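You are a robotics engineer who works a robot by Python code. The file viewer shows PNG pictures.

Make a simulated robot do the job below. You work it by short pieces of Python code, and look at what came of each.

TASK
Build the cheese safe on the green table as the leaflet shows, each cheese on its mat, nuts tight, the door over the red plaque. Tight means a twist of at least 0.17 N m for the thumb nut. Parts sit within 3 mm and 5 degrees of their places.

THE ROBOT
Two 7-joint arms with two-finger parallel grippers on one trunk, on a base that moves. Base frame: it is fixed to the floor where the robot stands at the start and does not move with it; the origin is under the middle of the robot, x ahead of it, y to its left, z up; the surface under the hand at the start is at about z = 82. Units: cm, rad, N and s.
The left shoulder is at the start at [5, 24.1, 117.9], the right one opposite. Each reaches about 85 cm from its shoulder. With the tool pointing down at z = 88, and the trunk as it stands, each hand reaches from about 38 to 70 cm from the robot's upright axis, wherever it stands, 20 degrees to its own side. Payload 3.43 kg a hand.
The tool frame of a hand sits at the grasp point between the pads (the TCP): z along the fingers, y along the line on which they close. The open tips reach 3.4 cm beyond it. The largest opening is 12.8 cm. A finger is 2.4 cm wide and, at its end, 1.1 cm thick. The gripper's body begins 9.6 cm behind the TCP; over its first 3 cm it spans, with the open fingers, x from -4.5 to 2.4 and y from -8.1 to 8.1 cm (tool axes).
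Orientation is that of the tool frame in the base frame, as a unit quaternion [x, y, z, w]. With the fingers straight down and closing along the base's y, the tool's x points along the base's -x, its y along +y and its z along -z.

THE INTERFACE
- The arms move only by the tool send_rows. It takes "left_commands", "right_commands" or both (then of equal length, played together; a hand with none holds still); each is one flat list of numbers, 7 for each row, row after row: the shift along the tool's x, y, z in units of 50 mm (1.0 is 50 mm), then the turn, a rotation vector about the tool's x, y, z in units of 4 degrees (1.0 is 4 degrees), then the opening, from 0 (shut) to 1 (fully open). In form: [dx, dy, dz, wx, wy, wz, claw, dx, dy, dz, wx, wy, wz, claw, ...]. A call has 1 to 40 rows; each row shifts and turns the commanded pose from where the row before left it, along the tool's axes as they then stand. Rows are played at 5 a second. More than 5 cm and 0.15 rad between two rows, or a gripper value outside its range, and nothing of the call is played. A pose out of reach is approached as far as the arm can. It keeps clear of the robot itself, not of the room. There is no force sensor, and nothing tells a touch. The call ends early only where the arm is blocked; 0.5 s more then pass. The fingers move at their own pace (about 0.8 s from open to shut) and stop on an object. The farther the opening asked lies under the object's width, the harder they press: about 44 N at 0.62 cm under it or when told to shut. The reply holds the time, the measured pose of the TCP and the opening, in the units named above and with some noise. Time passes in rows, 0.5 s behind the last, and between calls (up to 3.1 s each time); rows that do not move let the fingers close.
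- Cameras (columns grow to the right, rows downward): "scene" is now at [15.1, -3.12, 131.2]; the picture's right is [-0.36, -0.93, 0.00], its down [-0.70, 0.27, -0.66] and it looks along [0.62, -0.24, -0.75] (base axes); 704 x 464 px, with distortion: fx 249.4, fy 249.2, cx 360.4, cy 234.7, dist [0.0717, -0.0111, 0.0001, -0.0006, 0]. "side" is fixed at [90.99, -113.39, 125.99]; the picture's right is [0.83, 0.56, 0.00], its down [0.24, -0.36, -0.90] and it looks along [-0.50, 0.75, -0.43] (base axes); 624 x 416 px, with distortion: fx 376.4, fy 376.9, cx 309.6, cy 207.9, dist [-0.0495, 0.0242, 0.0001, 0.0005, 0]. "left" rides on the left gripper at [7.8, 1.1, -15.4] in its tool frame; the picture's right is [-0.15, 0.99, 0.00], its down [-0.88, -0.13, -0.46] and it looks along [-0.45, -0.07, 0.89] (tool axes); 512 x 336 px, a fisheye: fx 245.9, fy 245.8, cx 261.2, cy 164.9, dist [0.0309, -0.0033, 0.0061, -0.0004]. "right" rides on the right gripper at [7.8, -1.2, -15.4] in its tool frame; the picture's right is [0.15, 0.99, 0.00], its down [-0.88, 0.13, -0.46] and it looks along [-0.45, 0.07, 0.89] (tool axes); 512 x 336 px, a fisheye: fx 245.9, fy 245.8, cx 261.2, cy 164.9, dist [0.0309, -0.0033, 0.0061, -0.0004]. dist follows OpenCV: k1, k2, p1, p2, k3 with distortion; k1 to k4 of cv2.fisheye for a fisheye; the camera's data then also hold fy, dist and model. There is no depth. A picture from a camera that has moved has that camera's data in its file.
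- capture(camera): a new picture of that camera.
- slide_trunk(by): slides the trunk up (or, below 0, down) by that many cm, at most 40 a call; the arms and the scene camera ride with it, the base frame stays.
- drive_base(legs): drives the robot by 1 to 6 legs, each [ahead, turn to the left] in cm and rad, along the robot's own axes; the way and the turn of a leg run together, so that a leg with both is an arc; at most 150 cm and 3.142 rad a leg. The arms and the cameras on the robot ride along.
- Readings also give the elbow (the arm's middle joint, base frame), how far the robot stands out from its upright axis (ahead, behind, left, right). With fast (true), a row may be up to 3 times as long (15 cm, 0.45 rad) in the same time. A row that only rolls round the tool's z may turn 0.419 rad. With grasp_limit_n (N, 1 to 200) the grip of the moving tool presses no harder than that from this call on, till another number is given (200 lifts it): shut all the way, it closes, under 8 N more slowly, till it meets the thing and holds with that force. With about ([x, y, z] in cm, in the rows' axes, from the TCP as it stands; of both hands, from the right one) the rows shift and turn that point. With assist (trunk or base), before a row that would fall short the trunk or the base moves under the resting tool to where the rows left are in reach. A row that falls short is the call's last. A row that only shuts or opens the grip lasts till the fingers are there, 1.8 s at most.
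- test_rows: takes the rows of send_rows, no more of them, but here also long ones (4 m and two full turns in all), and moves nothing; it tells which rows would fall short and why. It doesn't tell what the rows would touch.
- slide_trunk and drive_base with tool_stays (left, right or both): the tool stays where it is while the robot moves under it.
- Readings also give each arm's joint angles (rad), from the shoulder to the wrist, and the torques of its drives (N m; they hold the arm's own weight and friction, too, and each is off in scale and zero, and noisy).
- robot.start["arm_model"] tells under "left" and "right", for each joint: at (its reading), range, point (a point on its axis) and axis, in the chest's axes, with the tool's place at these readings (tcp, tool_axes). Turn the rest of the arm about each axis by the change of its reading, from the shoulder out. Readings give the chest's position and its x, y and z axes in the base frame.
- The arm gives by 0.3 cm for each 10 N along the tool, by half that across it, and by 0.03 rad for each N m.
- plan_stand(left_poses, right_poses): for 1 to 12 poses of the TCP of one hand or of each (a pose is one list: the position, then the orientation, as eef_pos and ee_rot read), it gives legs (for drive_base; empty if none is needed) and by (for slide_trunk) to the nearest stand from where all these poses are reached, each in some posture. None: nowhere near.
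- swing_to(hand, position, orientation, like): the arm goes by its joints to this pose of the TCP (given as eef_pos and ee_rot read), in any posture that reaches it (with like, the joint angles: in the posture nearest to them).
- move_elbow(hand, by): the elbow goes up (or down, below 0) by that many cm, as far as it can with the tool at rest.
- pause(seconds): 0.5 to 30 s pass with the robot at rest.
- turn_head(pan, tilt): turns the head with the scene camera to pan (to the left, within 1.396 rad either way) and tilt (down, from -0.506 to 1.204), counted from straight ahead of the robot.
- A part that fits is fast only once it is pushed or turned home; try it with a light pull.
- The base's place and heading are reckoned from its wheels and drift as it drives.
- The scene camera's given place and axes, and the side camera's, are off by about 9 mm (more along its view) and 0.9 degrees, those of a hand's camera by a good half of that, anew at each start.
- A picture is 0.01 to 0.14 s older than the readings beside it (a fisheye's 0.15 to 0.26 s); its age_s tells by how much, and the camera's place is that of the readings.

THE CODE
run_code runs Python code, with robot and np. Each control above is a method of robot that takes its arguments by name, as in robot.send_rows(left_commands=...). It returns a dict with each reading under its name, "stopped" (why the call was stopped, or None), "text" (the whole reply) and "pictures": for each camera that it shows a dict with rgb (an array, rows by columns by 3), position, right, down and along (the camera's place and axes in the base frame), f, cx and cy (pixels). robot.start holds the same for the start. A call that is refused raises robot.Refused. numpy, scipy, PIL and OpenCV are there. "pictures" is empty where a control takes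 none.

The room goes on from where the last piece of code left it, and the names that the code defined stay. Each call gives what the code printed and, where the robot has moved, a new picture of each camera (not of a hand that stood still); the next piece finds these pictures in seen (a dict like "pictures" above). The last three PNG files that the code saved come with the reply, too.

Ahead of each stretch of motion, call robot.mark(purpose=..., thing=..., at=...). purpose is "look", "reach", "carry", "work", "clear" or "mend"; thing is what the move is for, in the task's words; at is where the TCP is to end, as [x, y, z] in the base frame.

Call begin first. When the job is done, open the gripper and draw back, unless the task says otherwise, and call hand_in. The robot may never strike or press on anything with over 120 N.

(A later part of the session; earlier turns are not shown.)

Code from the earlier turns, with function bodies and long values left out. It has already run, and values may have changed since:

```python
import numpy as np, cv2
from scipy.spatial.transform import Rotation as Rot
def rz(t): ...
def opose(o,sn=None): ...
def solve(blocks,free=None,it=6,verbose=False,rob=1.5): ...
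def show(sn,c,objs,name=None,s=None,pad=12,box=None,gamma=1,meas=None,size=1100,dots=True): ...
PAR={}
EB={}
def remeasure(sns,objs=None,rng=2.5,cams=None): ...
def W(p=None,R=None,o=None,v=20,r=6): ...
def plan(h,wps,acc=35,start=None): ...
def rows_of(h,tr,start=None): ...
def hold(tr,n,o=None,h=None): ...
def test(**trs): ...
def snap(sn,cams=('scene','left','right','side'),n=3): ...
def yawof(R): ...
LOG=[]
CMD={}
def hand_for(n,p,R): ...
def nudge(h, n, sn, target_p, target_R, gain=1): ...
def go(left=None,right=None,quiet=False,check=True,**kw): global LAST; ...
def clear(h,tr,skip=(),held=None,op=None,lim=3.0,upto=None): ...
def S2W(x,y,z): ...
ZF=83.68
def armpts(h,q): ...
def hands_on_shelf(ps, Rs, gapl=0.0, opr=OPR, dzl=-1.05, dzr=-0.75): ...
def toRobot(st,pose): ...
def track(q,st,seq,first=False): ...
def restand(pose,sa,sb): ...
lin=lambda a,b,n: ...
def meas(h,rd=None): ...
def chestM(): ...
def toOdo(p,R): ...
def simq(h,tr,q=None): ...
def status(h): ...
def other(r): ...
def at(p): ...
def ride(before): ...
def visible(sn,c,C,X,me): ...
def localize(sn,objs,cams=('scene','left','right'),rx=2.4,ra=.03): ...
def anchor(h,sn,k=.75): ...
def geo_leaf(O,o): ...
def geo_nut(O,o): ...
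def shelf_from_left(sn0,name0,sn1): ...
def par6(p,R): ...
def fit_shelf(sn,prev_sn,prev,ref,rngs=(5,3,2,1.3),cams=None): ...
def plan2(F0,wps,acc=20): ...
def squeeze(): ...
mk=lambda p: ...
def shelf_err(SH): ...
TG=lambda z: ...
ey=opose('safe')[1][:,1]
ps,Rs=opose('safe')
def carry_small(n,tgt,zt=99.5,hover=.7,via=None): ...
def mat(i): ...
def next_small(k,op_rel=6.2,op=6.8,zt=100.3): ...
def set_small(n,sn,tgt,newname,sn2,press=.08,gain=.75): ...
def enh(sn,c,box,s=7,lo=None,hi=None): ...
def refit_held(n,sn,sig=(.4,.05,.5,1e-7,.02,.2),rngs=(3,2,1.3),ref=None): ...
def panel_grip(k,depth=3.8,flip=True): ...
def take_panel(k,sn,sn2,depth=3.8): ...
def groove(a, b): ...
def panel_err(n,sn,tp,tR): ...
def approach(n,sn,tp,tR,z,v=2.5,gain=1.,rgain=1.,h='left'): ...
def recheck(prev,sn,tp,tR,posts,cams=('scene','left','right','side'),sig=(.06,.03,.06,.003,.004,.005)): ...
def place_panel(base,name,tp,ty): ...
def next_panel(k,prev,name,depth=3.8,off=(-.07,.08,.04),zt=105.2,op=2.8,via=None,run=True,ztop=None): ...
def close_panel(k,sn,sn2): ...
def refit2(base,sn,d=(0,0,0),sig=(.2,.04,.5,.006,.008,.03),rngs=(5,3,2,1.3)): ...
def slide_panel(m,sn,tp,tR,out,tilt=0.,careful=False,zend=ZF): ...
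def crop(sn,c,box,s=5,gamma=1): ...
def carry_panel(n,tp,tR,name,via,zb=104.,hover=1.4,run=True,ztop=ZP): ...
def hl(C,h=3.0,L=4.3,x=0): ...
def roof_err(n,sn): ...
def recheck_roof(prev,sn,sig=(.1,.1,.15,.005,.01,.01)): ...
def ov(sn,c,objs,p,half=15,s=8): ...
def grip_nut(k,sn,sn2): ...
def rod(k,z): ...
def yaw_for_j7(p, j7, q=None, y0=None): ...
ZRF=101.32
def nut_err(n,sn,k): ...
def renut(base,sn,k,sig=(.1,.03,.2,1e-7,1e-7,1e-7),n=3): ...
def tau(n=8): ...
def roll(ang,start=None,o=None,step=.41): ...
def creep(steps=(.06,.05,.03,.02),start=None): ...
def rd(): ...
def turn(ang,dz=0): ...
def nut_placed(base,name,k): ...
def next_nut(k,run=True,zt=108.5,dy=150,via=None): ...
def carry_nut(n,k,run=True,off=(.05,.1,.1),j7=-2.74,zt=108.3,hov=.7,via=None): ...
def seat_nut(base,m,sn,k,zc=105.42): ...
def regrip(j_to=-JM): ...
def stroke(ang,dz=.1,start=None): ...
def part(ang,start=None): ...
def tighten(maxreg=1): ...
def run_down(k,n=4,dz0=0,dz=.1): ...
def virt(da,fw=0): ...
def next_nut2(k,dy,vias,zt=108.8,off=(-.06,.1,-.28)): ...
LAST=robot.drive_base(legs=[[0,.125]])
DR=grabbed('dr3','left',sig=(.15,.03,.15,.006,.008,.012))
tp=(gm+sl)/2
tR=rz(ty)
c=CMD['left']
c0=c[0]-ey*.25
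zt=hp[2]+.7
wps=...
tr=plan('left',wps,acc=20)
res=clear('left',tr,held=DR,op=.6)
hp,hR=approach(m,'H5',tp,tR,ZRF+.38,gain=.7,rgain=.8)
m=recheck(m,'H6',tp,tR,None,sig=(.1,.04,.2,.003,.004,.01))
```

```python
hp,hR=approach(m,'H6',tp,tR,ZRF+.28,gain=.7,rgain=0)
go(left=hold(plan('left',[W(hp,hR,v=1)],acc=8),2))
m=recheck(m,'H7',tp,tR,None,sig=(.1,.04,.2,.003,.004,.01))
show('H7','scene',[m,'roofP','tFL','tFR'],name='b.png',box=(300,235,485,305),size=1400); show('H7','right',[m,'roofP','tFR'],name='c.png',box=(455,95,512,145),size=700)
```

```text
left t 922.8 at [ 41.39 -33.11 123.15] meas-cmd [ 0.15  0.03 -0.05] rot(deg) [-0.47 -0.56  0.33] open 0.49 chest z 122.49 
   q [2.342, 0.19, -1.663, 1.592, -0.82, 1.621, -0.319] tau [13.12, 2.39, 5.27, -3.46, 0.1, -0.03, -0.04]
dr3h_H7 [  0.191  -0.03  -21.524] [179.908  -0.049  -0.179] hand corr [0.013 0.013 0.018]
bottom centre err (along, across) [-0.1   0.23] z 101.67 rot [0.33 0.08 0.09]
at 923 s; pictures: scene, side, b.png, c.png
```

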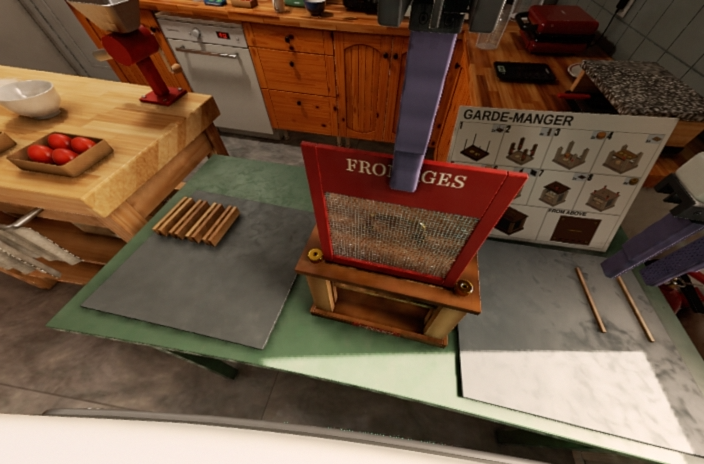

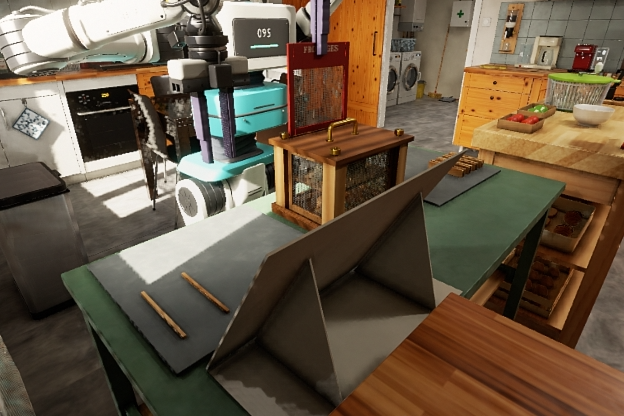

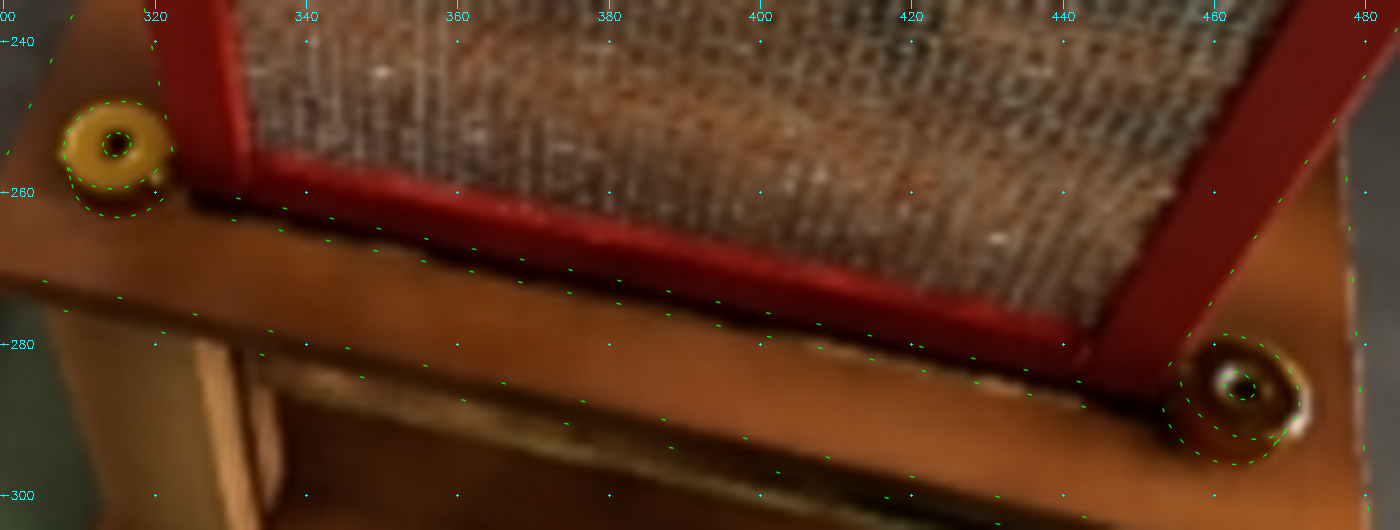

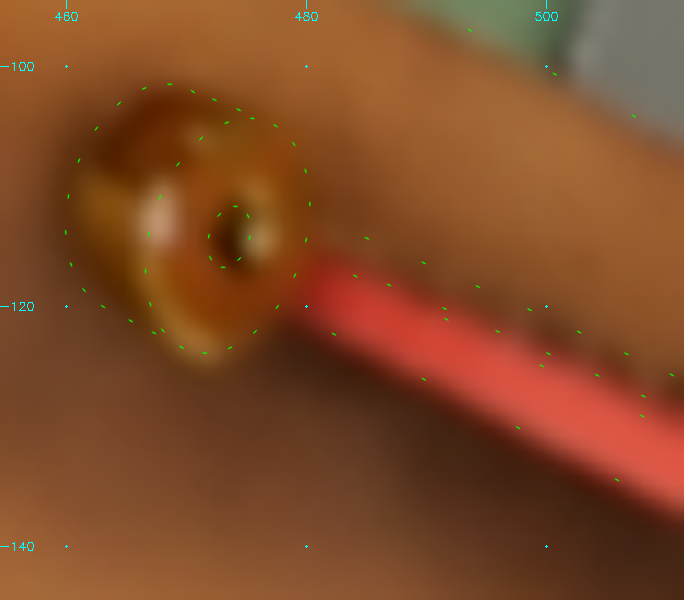

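```python
import inspect
m=recheck(m,'H8',tp,tR,None,sig=(.1,.04,.2,.003,.004,.01))
print(m, meas('left')[0], CMD['left'][0])
show('H8','scene',[m,'roofP','tFL','tFR'],'a.png',box=(300,235,485,305))
show('H8','right',[m,'roofP','tFL','tFR'],'b.png',box=(455,95,512,145))
```

```text
dr3h_H8 [  0.19   -0.029 -21.526] [179.915  -0.047  -0.176] hand corr [0.011 0.017 0.02 ]
bottom centre err (along, across) [-0.102  0.228] z 101.67 rot [0.33 0.08 0.08]
dr3h_H8 [ 41.393 -33.112 123.15 ] [ 41.238 -33.147 123.202]
at 923 s; pictures: a.png, b.png
```

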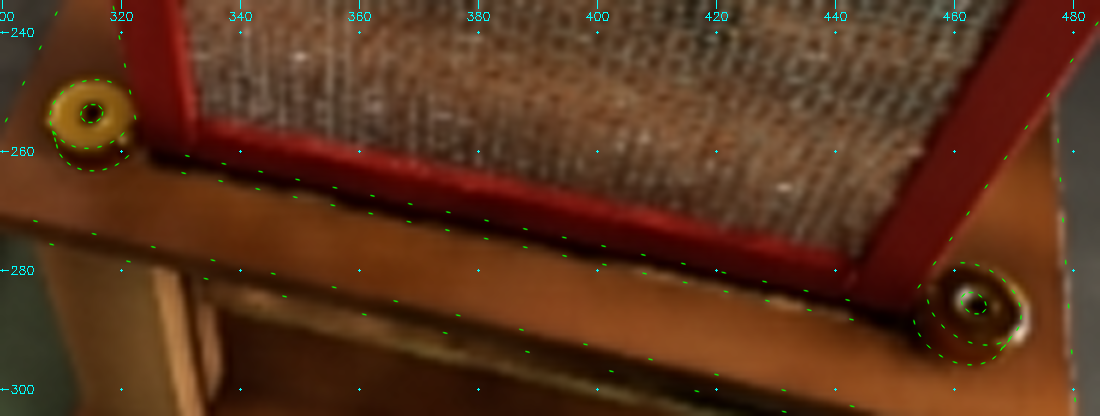

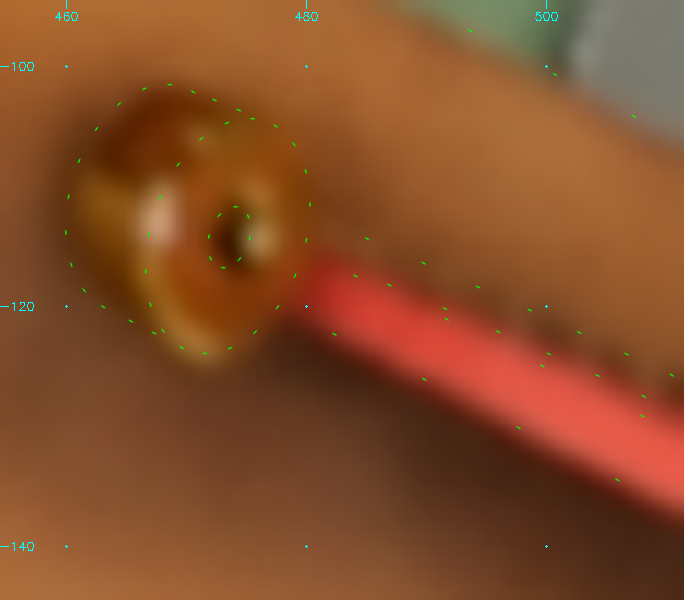

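```python
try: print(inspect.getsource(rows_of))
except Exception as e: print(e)
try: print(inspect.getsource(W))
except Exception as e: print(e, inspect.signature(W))
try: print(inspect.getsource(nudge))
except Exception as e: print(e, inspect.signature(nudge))
k=[i for i,(c,t,r) in enumerate(LOG) if c>530][0]
for c,t,r in LOG[k-3:k+4]:
    print(c,{h:(len(x),x[0][0].round(4),x[-1][0].round(4),x[-1][2]) for h,x in t.items()},meas('left',r)[0].round(3))
print(len(LOG)-k)
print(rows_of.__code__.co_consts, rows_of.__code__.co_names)
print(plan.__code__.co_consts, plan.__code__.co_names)
```

```text
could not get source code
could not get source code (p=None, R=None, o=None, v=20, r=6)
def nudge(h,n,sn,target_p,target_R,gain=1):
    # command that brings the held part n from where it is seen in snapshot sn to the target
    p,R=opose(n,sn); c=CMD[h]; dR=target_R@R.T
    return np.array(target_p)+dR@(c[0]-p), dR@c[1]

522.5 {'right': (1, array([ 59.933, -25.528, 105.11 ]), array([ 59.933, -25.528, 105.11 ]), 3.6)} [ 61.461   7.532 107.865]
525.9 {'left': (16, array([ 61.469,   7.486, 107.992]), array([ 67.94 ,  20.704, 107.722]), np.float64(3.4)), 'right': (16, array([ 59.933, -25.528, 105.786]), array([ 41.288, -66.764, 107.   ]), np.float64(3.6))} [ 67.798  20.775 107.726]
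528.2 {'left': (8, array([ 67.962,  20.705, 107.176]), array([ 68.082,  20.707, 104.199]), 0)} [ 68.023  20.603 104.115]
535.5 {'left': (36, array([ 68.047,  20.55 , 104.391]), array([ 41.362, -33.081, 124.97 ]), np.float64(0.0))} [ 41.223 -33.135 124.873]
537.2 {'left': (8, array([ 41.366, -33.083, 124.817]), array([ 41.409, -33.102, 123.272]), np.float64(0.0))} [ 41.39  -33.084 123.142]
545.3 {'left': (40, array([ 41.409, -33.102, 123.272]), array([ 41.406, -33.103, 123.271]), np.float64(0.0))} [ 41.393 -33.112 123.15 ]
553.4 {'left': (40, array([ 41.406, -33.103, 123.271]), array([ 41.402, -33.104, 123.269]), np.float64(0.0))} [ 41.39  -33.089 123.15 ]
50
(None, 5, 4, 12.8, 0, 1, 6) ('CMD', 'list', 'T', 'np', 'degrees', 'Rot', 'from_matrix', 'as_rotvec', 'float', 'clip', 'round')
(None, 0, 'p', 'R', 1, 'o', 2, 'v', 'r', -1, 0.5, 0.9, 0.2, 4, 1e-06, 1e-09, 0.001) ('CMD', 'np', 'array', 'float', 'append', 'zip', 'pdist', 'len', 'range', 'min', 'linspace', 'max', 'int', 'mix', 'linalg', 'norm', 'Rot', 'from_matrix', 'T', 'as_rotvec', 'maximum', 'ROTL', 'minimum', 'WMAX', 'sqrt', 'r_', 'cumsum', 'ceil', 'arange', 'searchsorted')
at 923 s; pictures: none, as the robot has not moved
```

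```python
e537=[t for c,t,r in LOG if abs(c-537.2)<.05][0]['left'][-1]
CMD['left']=e537
p,R=approach(m,'H8',tp,tR,101.6,gain=.9,rgain=.8)
print(p-CMD['left'][0], np.degrees(Rot.from_matrix(CMD['left'][1].T@R).as_rotvec()))
robot.mark(purpose='carry',thing='door',at=at(p-np.array([0,0,101.6-ZF])))
tr=[(p,R,0.),(p,R,0.)]
go(left=tr)
m=recheck(m,'H9',tp,tR,None,sig=(.1,.04,.2,.003,.004,.01))
show('H9','scene',[m,'roofP','tFL','tFR'],'a.png',box=(300,235,485,305))
show('H9','right',[m,'roofP','tFL','tFR'],'b.png',box=(455,95,512,145))
```

```text
[-0.117 -0.042 -0.073] [-0.266  0.066  0.065]
left t 923.5 at [ 41.22 -33.21 123.14] meas-cmd [-0.07 -0.07 -0.06] rot(deg) [-0.34 -0.27  0.33] open 0.49 chest z 122.49 
   q [2.339, 0.187, -1.662, 1.587, -0.813, 1.625, -0.319] tau [13.17, 2.03, 5.16, -3.18, 0.05, -0.06, -0.02]
dr3h_H9 [  0.135  -0.027 -21.565] [179.928  -0.058  -0.045] hand corr [ 0.063 -0.008  0.107]
bottom centre err (along, across) [ 0.07  -0.013] z 101.62 rot [-0.12 -0.04  0.07]
at 923 s; pictures: scene, side, a.png, b.png
```

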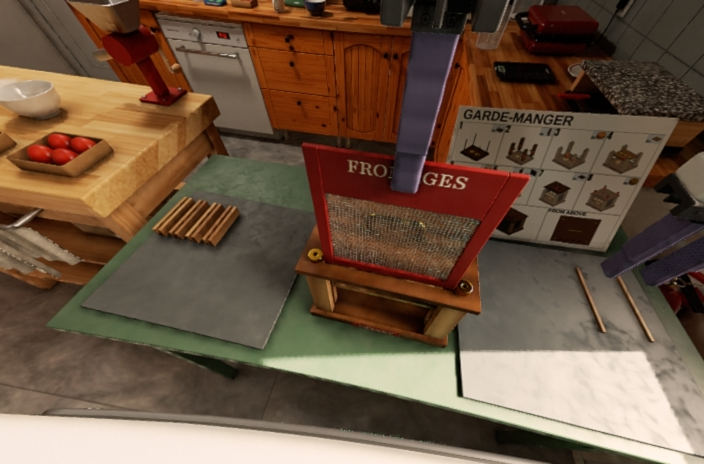

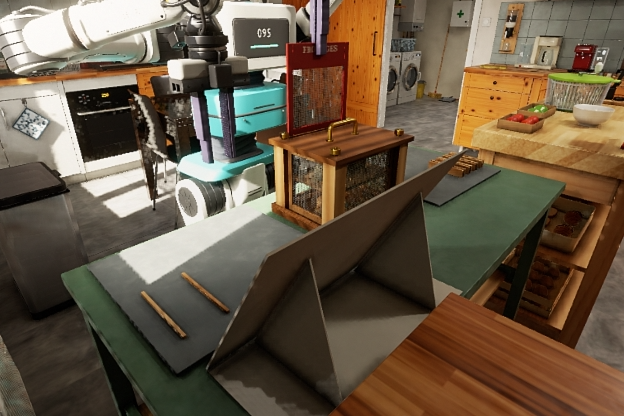

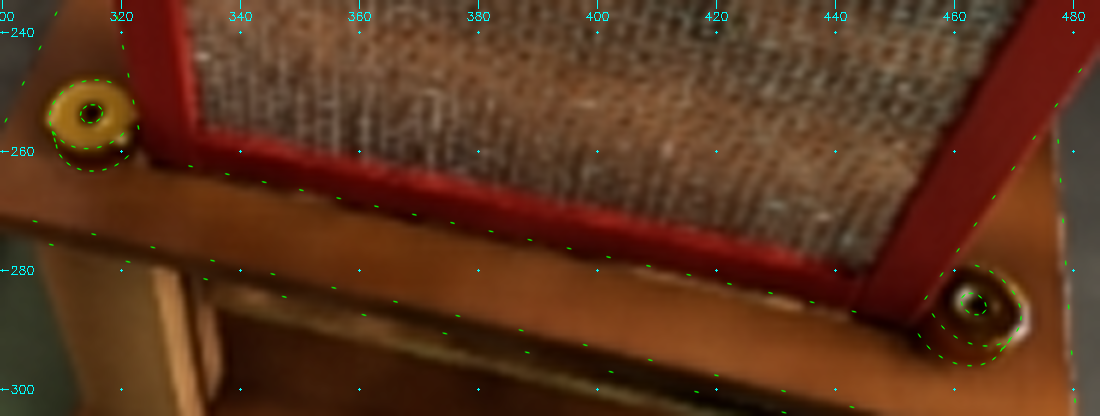

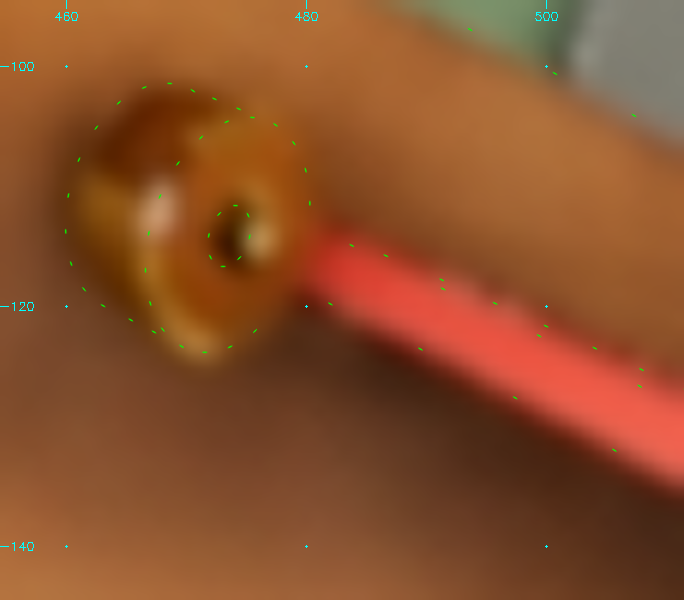

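```python
p,R=approach(m,'H9',tp,tR,100.75,gain=.5,rgain=0.)
print(p-CMD['left'][0], np.degrees(Rot.from_matrix(CMD['left'][1].T@R).as_rotvec()))
c=CMD['left']
tr=[(c[0]+(p-c[0])*s,R,0.) for s in (.3,.65,1.,1.)]
go(left=tr)
m=recheck(m,'H10',tp,tR,None,sig=(.1,.04,.2,.003,.004,.01))
show('H10','scene',[m,'roofP','tFL','tFR'],'a.png',box=(300,235,485,305))
show('H10','right',[m,'roofP','tFL','tFR'],'b.png',box=(455,95,512,145))
```

```text
[ 0.014  0.033 -0.873] [-0.  0.  0.]
left t 924.3 at [ 41.22 -33.13 122.25] meas-cmd [-0.09 -0.02 -0.07] rot(deg) [-0.33 -0.54  0.29] open 0.49 chest z 122.51 
   q [2.346, 0.19, -1.684, 1.614, -0.812, 1.593, -0.318] tau [13.35, 3.25, 5.24, -2.81, 0.17, 0.02, 0.03]
dr3h_H10 [  0.142  -0.044 -21.637] [179.959  -0.101  -0.017] hand corr [0.007 0.04  0.148]
bottom centre err (along, across) [ 0.051 -0.025] z 100.76 rot [ 0.15 -0.12  0.07]
at 924 s; pictures: scene, left, side, a.png, b.png
```

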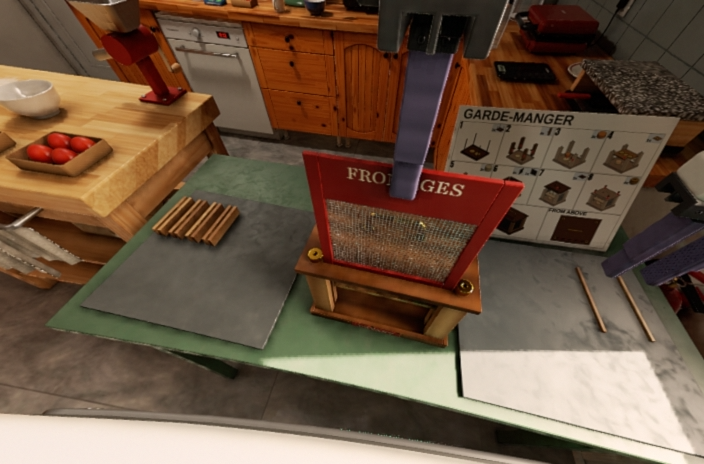

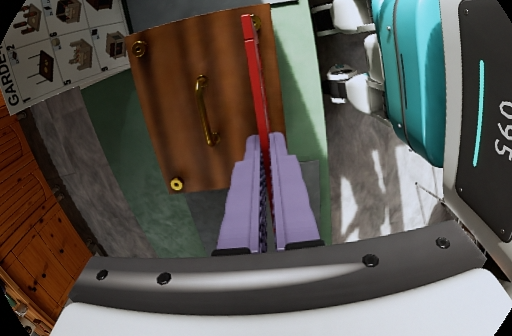

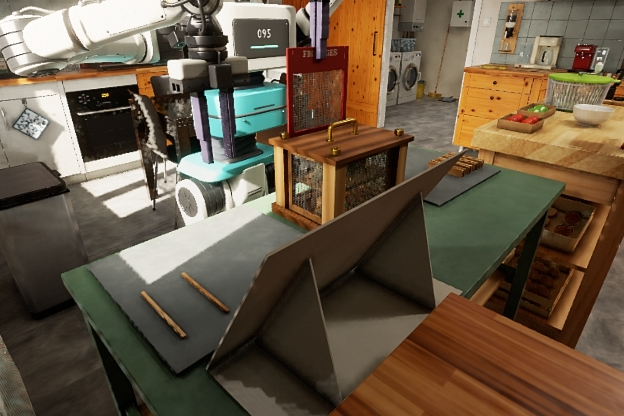

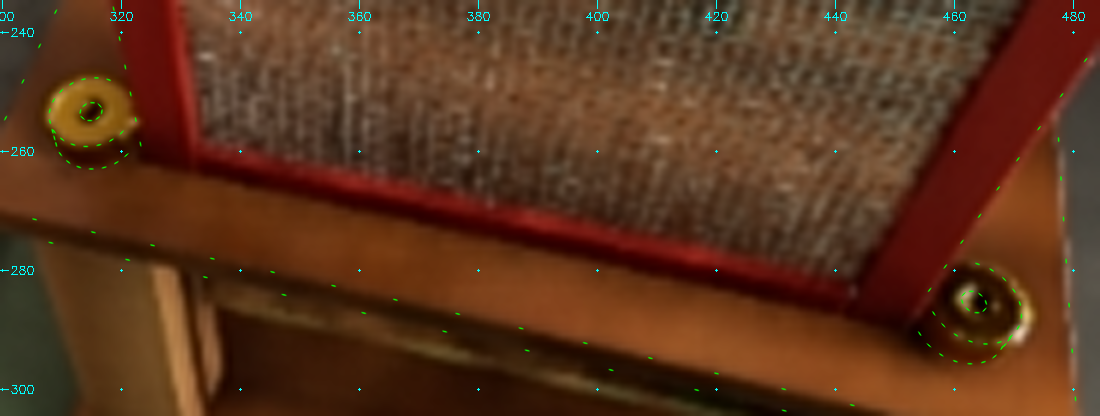

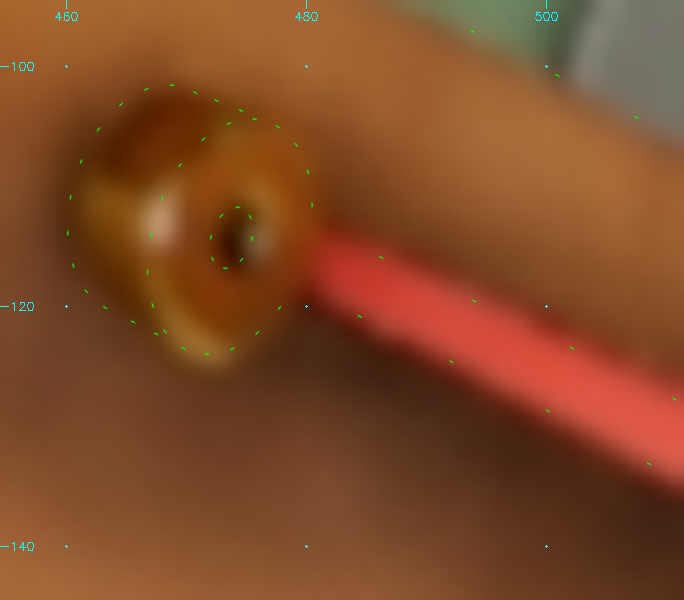

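```python
p,R=approach(m,'H10',tp,tR,99.45,gain=.3,rgain=0.)
print(p-CMD['left'][0])
c=CMD['left']
tr=[(c[0]+(p-c[0])*s,R,0.) for s in (.25,.5,.75,1.,1.)]
go(left=tr)
m=recheck(m,'H11',tp,tR,None,sig=(.1,.04,.2,.003,.004,.01))
show('H11','scene',[m,'roofP','tFL','tFR'],'a.png',box=(290,140,530,350))
```

```text
[ 0.011  0.013 -1.307]
left t 925.5 at [ 41.34 -33.07 120.98] meas-cmd [ 0.02  0.03 -0.04] rot(deg) [-0.36 -0.34  0.34] open 0.49 chest z 122.52 
   q [2.327, 0.194, -1.695, 1.641, -0.829, 1.566, -0.307] tau [13.96, 3.01, 5.18, -2.98, 0.09, -0.06, 0.05]
dr3h_H11 [  0.115  -0.05  -21.61 ] [179.999  -0.142  -0.009] hand corr [-0.013 -0.     0.091]
bottom centre err (along, across) [ 0.048 -0.006] z 99.44 rot [-0.05 -0.12  0.11]
at 926 s; pictures: scene, left, side, a.png
```

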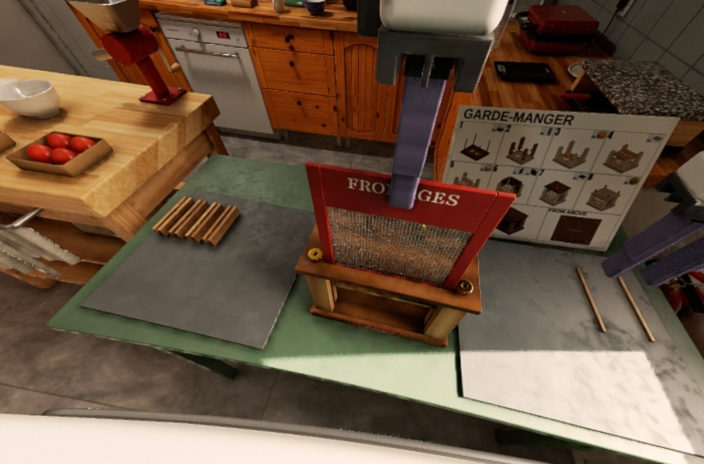

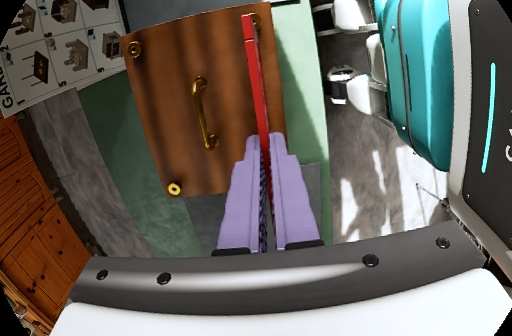

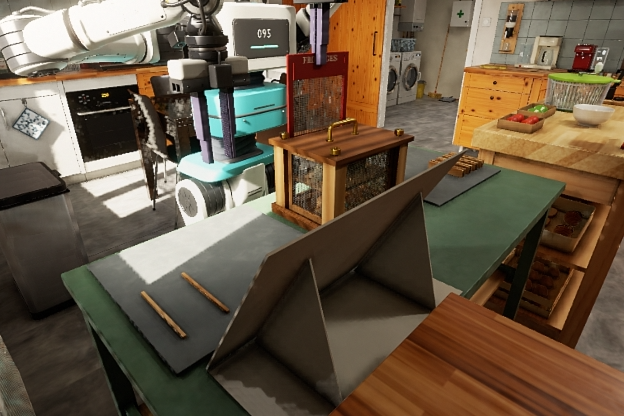

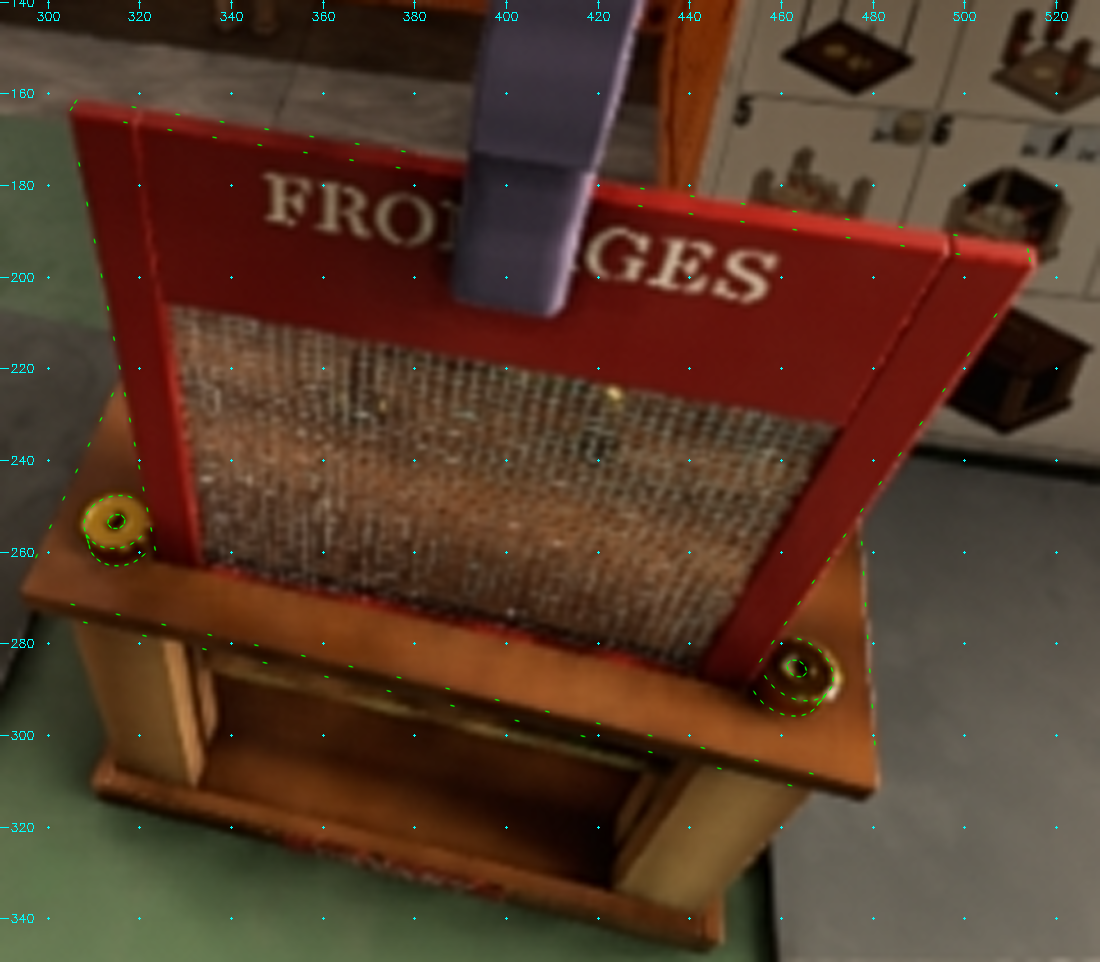

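```python
sn='H11'
t1=tp+tR[:,1]*-1*.02
a=approach(m,sn,t1,tR,93.2); b=approach(m,sn,t1,tR,91.7); e=approach(m,sn,t1,tR,ZF+1.0); f=approach(m,sn,t1,tR,ZF-.03)
print(a[0],b[0],e[0],f[0])
tr1=plan('left',[W(*a,v=7,r=.3),W(*b,v=2.5)],acc=15); print(len(tr1))
trall=plan('left',[W(*a,v=7,r=.3),W(*b,v=3,r=.3),W(*e,v=7,r=.2),W(*f,v=2)],acc=15); print(len(trall))
print(test(left=trall))
print(simq('left',trall) if False else '')
print(opose('shelfP',sn)[0], W2S(opose('shelfP',sn)[0]) if 'W2S' in globals() else '')
```

```text
[ 41.285 -33.089 114.784] [ 41.285 -33.089 113.284] [ 41.285 -33.089 106.264] [ 41.285 -33.089 105.234]
10
17
every row is in reach

[ 49.445 -34.926  92.381]
at 926 s; pictures: scene, side
```

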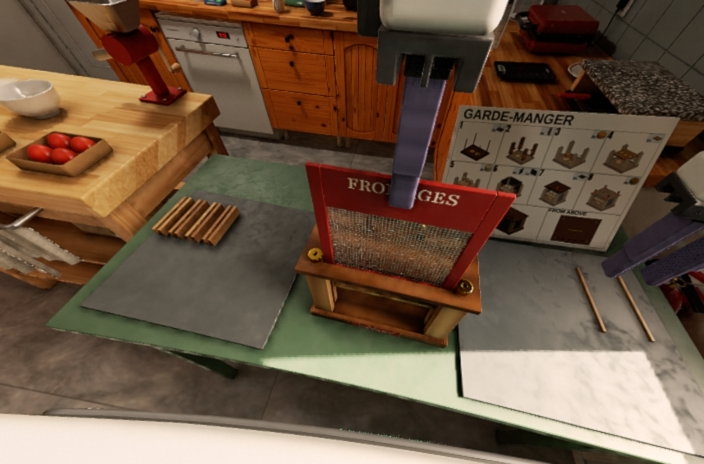

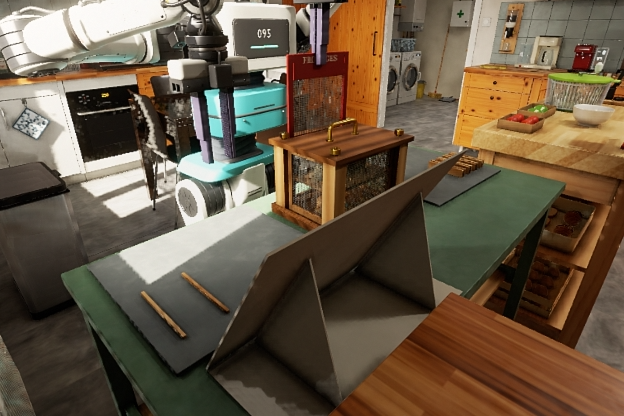

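```python
robot.mark(purpose='carry',thing='door',at=at(f[0]))
d0=meas('left')[0][2]-CMD['left'][0][2]
go(left=tr1)
d=meas('left')[0][2]-CMD['left'][0][2]-d0; print('lag',d); assert d<.25
tr2=hold(plan('left',[W(*e,v=7,r=.2),W(*f,v=2)],acc=15),1); assert len(tr2)<20
go(left=tr2)
print('lag',meas('left')[0][2]-CMD['left'][0][2]-d0)
m=recheck(m,'H12',tp,tR,None,sig=(.1,.04,.2,.003,.004,.01))
show('H12','scene',[m,'roofP','tFL','tFR'],'a.png',box=(285,190,505,355))
show('H12','side',[m,'roofP'],'b.png',box=(260,90,420,240))
```

```text
left t 927.8 at [ 41.32 -33.14 113.2 ] meas-cmd [ 0.04 -0.05 -0.09] rot(deg) [-0.34 -0.38  0.14] open 0.49 chest z 122.53 
   q [2.234, 0.194, -1.785, 1.794, -0.942, 1.389, -0.241] tau [13.65, 1.51, 4.97, -2.47, 0.29, 0.55, -0.14]
lag -0.049132355874832
left t 930.4 at [ 41.36 -33.13 105.21] meas-cmd [ 0.08 -0.04 -0.03] rot(deg) [-0.35 -0.37  0.05] open 0.49 chest z 122.54 
   q [2.131, 0.159, -1.906, 1.881, -1.082, 1.216, -0.175] tau [13.41, 1.87, 5.1, -1.94, 0.19, 0.78, -0.13]
lag 0.012468772031425601
dr3h_H12 [  0.031  -0.045 -21.531] [180.028  -0.119   0.251] hand corr [-0.036 -0.028 -0.026]
bottom centre err (along, across) [ 0.089 -0.021] z 83.65 rot [-0.06 -0.12 -0.42]
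at 930 s; pictures: scene, left, side, a.png, b.png
```

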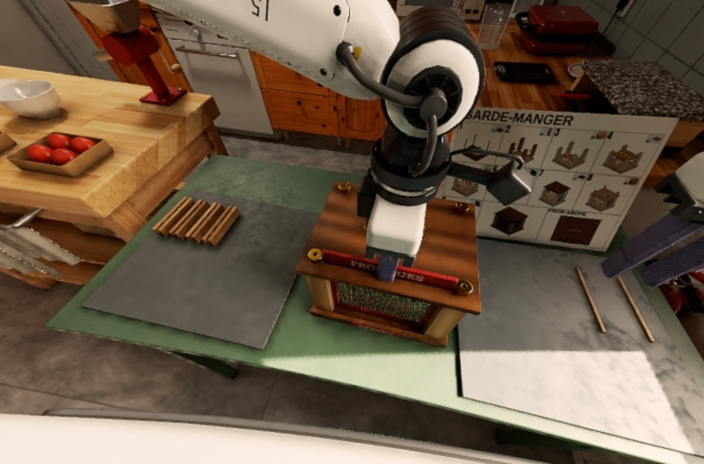

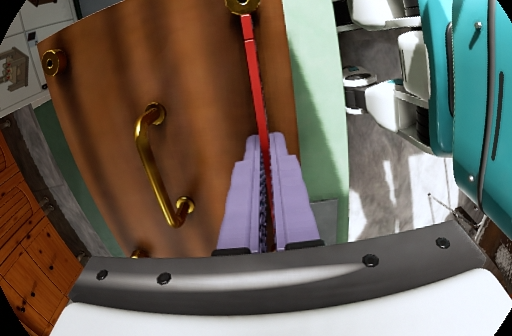

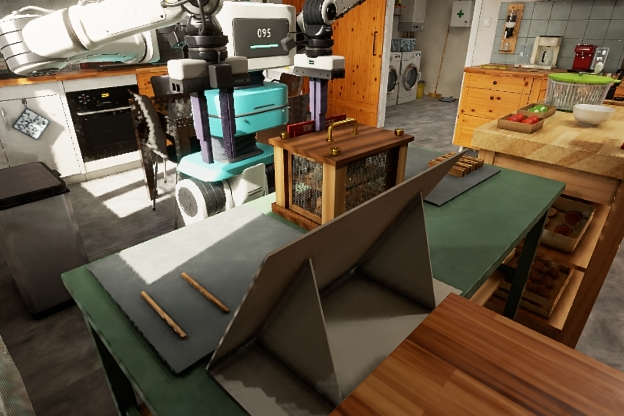

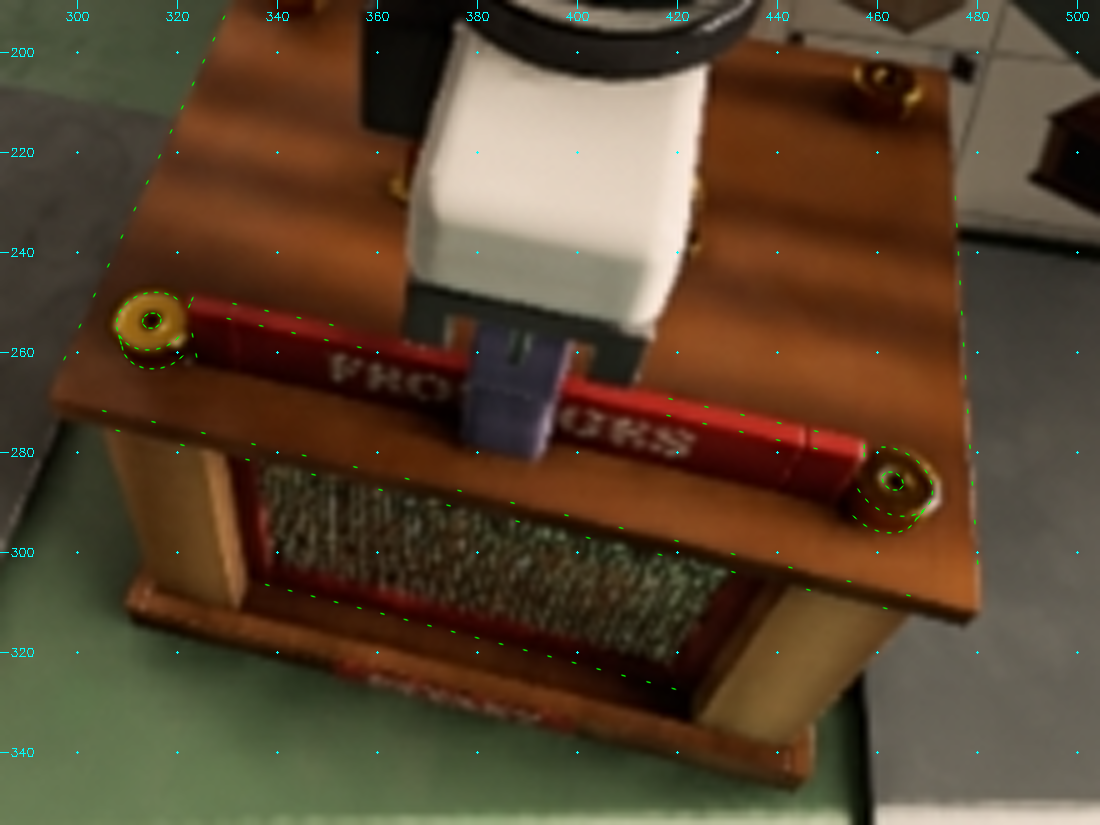

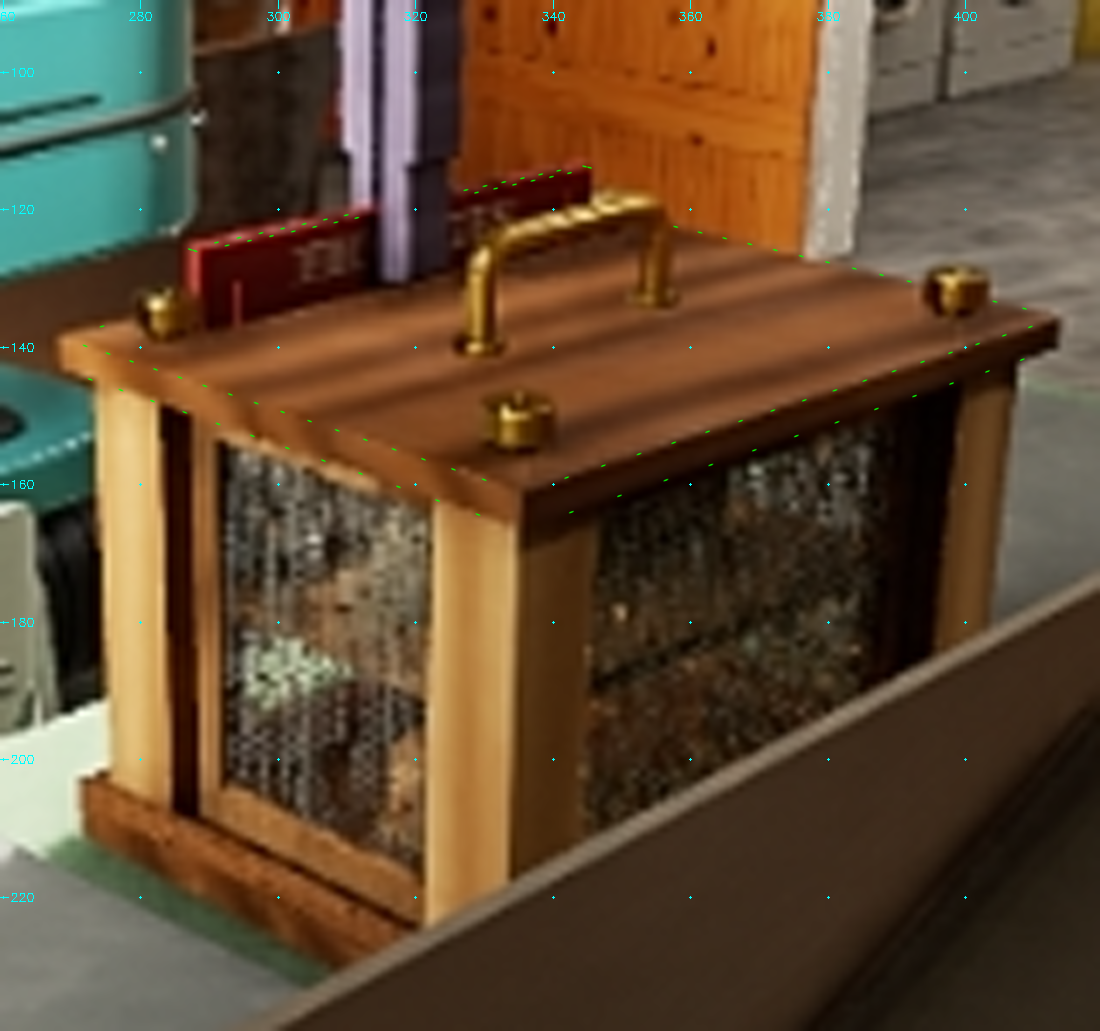

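```python
c=CMD['left']; p0,R0=c[0].copy(),c[1].copy()
pe=S2W(-6,27,114)
print(pe, p0)
rel=[(p0,R0,2.4)]
tr=plan('left',[W(p0+[0,0,3.5],R0,2.4,v=10,r=.5),W(p0+[0,0,8.5],R0,4.,v=18,r=3),W(pe,rz(np.radians(25))@R0 if np.allclose(rz(np.pi)[0,0],-1) else rz(25)@R0,8.,v=25)],acc=35,start=(p0,R0,2.4))
print(len(tr)); 
for x in tr: print(x[0].round(1),round(float(x[2]),1))
print(test(left=rel+tr))
```

```text
[ 49.504  -7.12  114.   ] [ 41.285 -33.089 105.234]
11
[ 41.3 -33.1 105.9] 2.4
[ 41.3 -33.1 107.8] 2.4
[ 41.3 -33.1 110.2] 2.9
[ 41.7 -31.8 113.5] 4.1
[ 43.2 -27.2 113.8] 4.9
[ 44.7 -22.4 113.8] 5.6
[ 46.2 -17.7 113.9] 6.4
[ 47.6 -13.1 113.9] 7.1
[ 48.7  -9.8 114. ] 7.6
[ 49.3  -7.8 114. ] 7.9
[ 49.5  -7.1 114. ] 8.0
every row is in reach
at 930 s; pictures: scene, side
```

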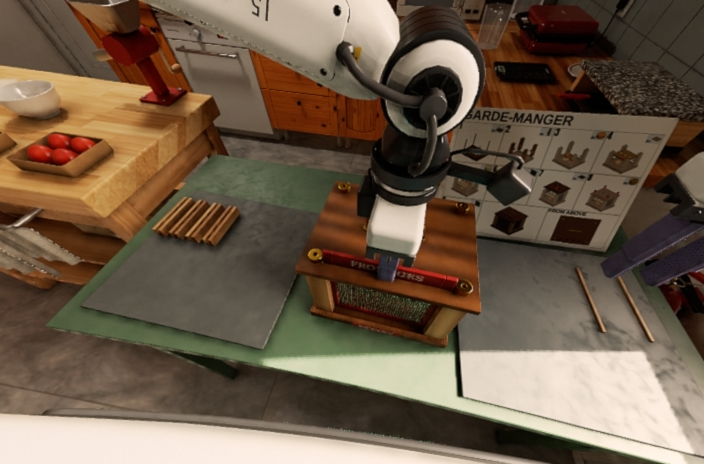

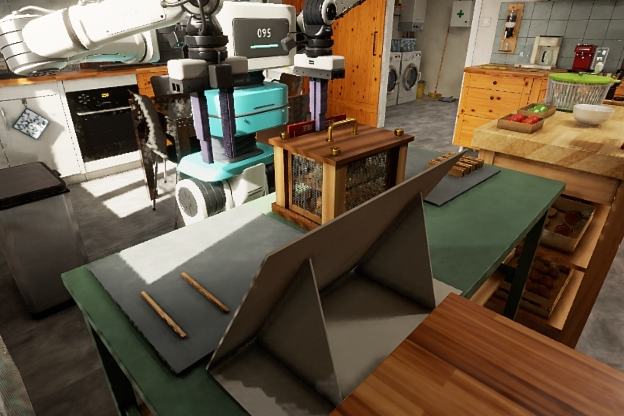

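```python
tr=plan('left',[W(p0+[0,0,3.5],R0,2.4,v=10,r=.5),W(p0+[0,0,8.5],R0,4.,v=18,r=3),W(pe,R0,8.,v=25)],acc=35,start=(p0,R0,2.4))
assert len(tr)<20 and 'every row' in test(left=rel+tr)
robot.mark(purpose='clear',thing='door',at=at(pe))
go(left=rel)
print(LAST['left_opening']); assert LAST['left_opening']>1.5
go(left=tr)
```

```text
left t 931.1 at [ 41.36 -33.09 105.21] meas-cmd [ 0.08 -0.   -0.03] rot(deg) [-0.3  -0.37  0.06] open 2.39 chest z 122.54 
   q [2.131, 0.159, -1.906, 1.881, -1.082, 1.218, -0.175] tau [13.6, 1.32, 5.59, -2.65, 0.1, 0.05, -0.08]
2.39
left t 933.7 at [ 49.41  -6.91 113.6 ] meas-cmd [-0.09  0.21 -0.4 ] rot(deg) [-0.52 -0.11  0.02] open 7.92 chest z 122.55 
   q [2.267, 0.951, -1.944, 1.929, -1.131, 1.637, -0.796] tau [13.03, -4.53, 6.01, -1.72, -0.01, 0.11, 0.01]
at 934 s; pictures: scene, left, side
```

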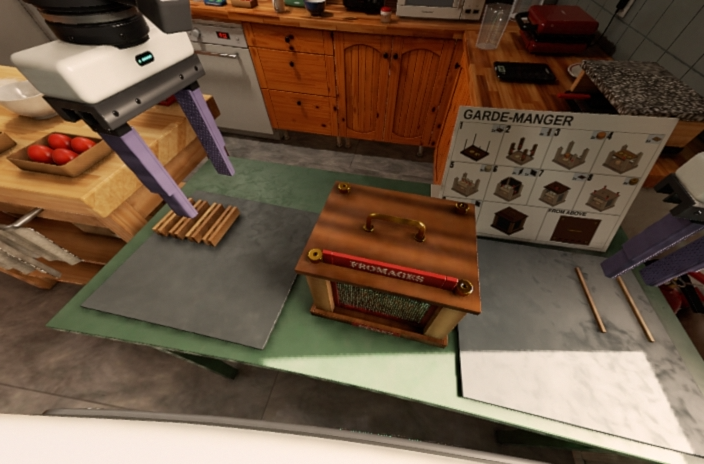

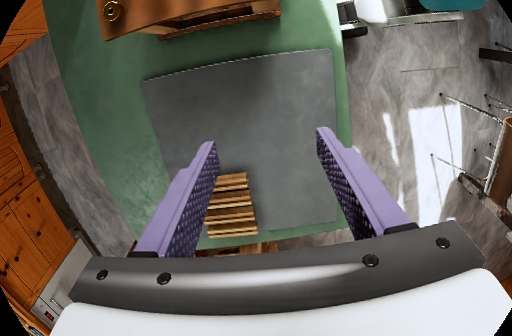

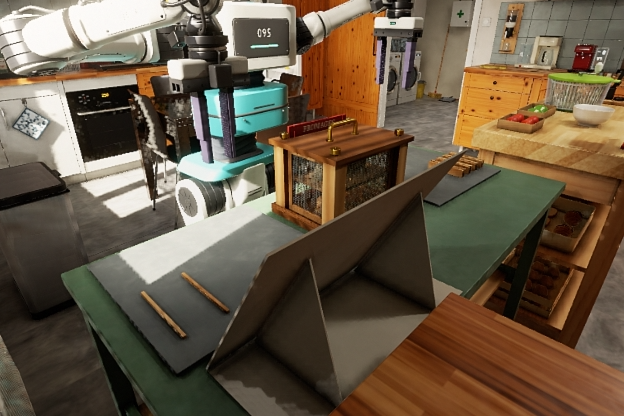

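```python
from PIL import Image
import cv2
def avg(cam,n=4):
    return np.mean([robot.capture(camera=cam)['pictures'][cam]['rgb'].astype(float) for _ in range(n)],0)
S=avg('scene'); D=avg('side')
def big(im,box,k,g=1.):
    x0,y0,x1,y1=box; a=(np.clip(im[y0:y1,x0:x1]/255,0,1)**g*255).astype(np.uint8)
    return Image.fromarray(a).resize(((x1-x0)*k,(y1-y0)*k),Image.BICUBIC)
big(S,(285,170,495,355),5,.7).save('a.png')
big(S,(435,95,685,260),5,.7).save('b.png')
big(D,(260,105,420,240),7,.7).save('c.png')
```

```text
at 934 s; pictures: a.png, b.png, c.png
```

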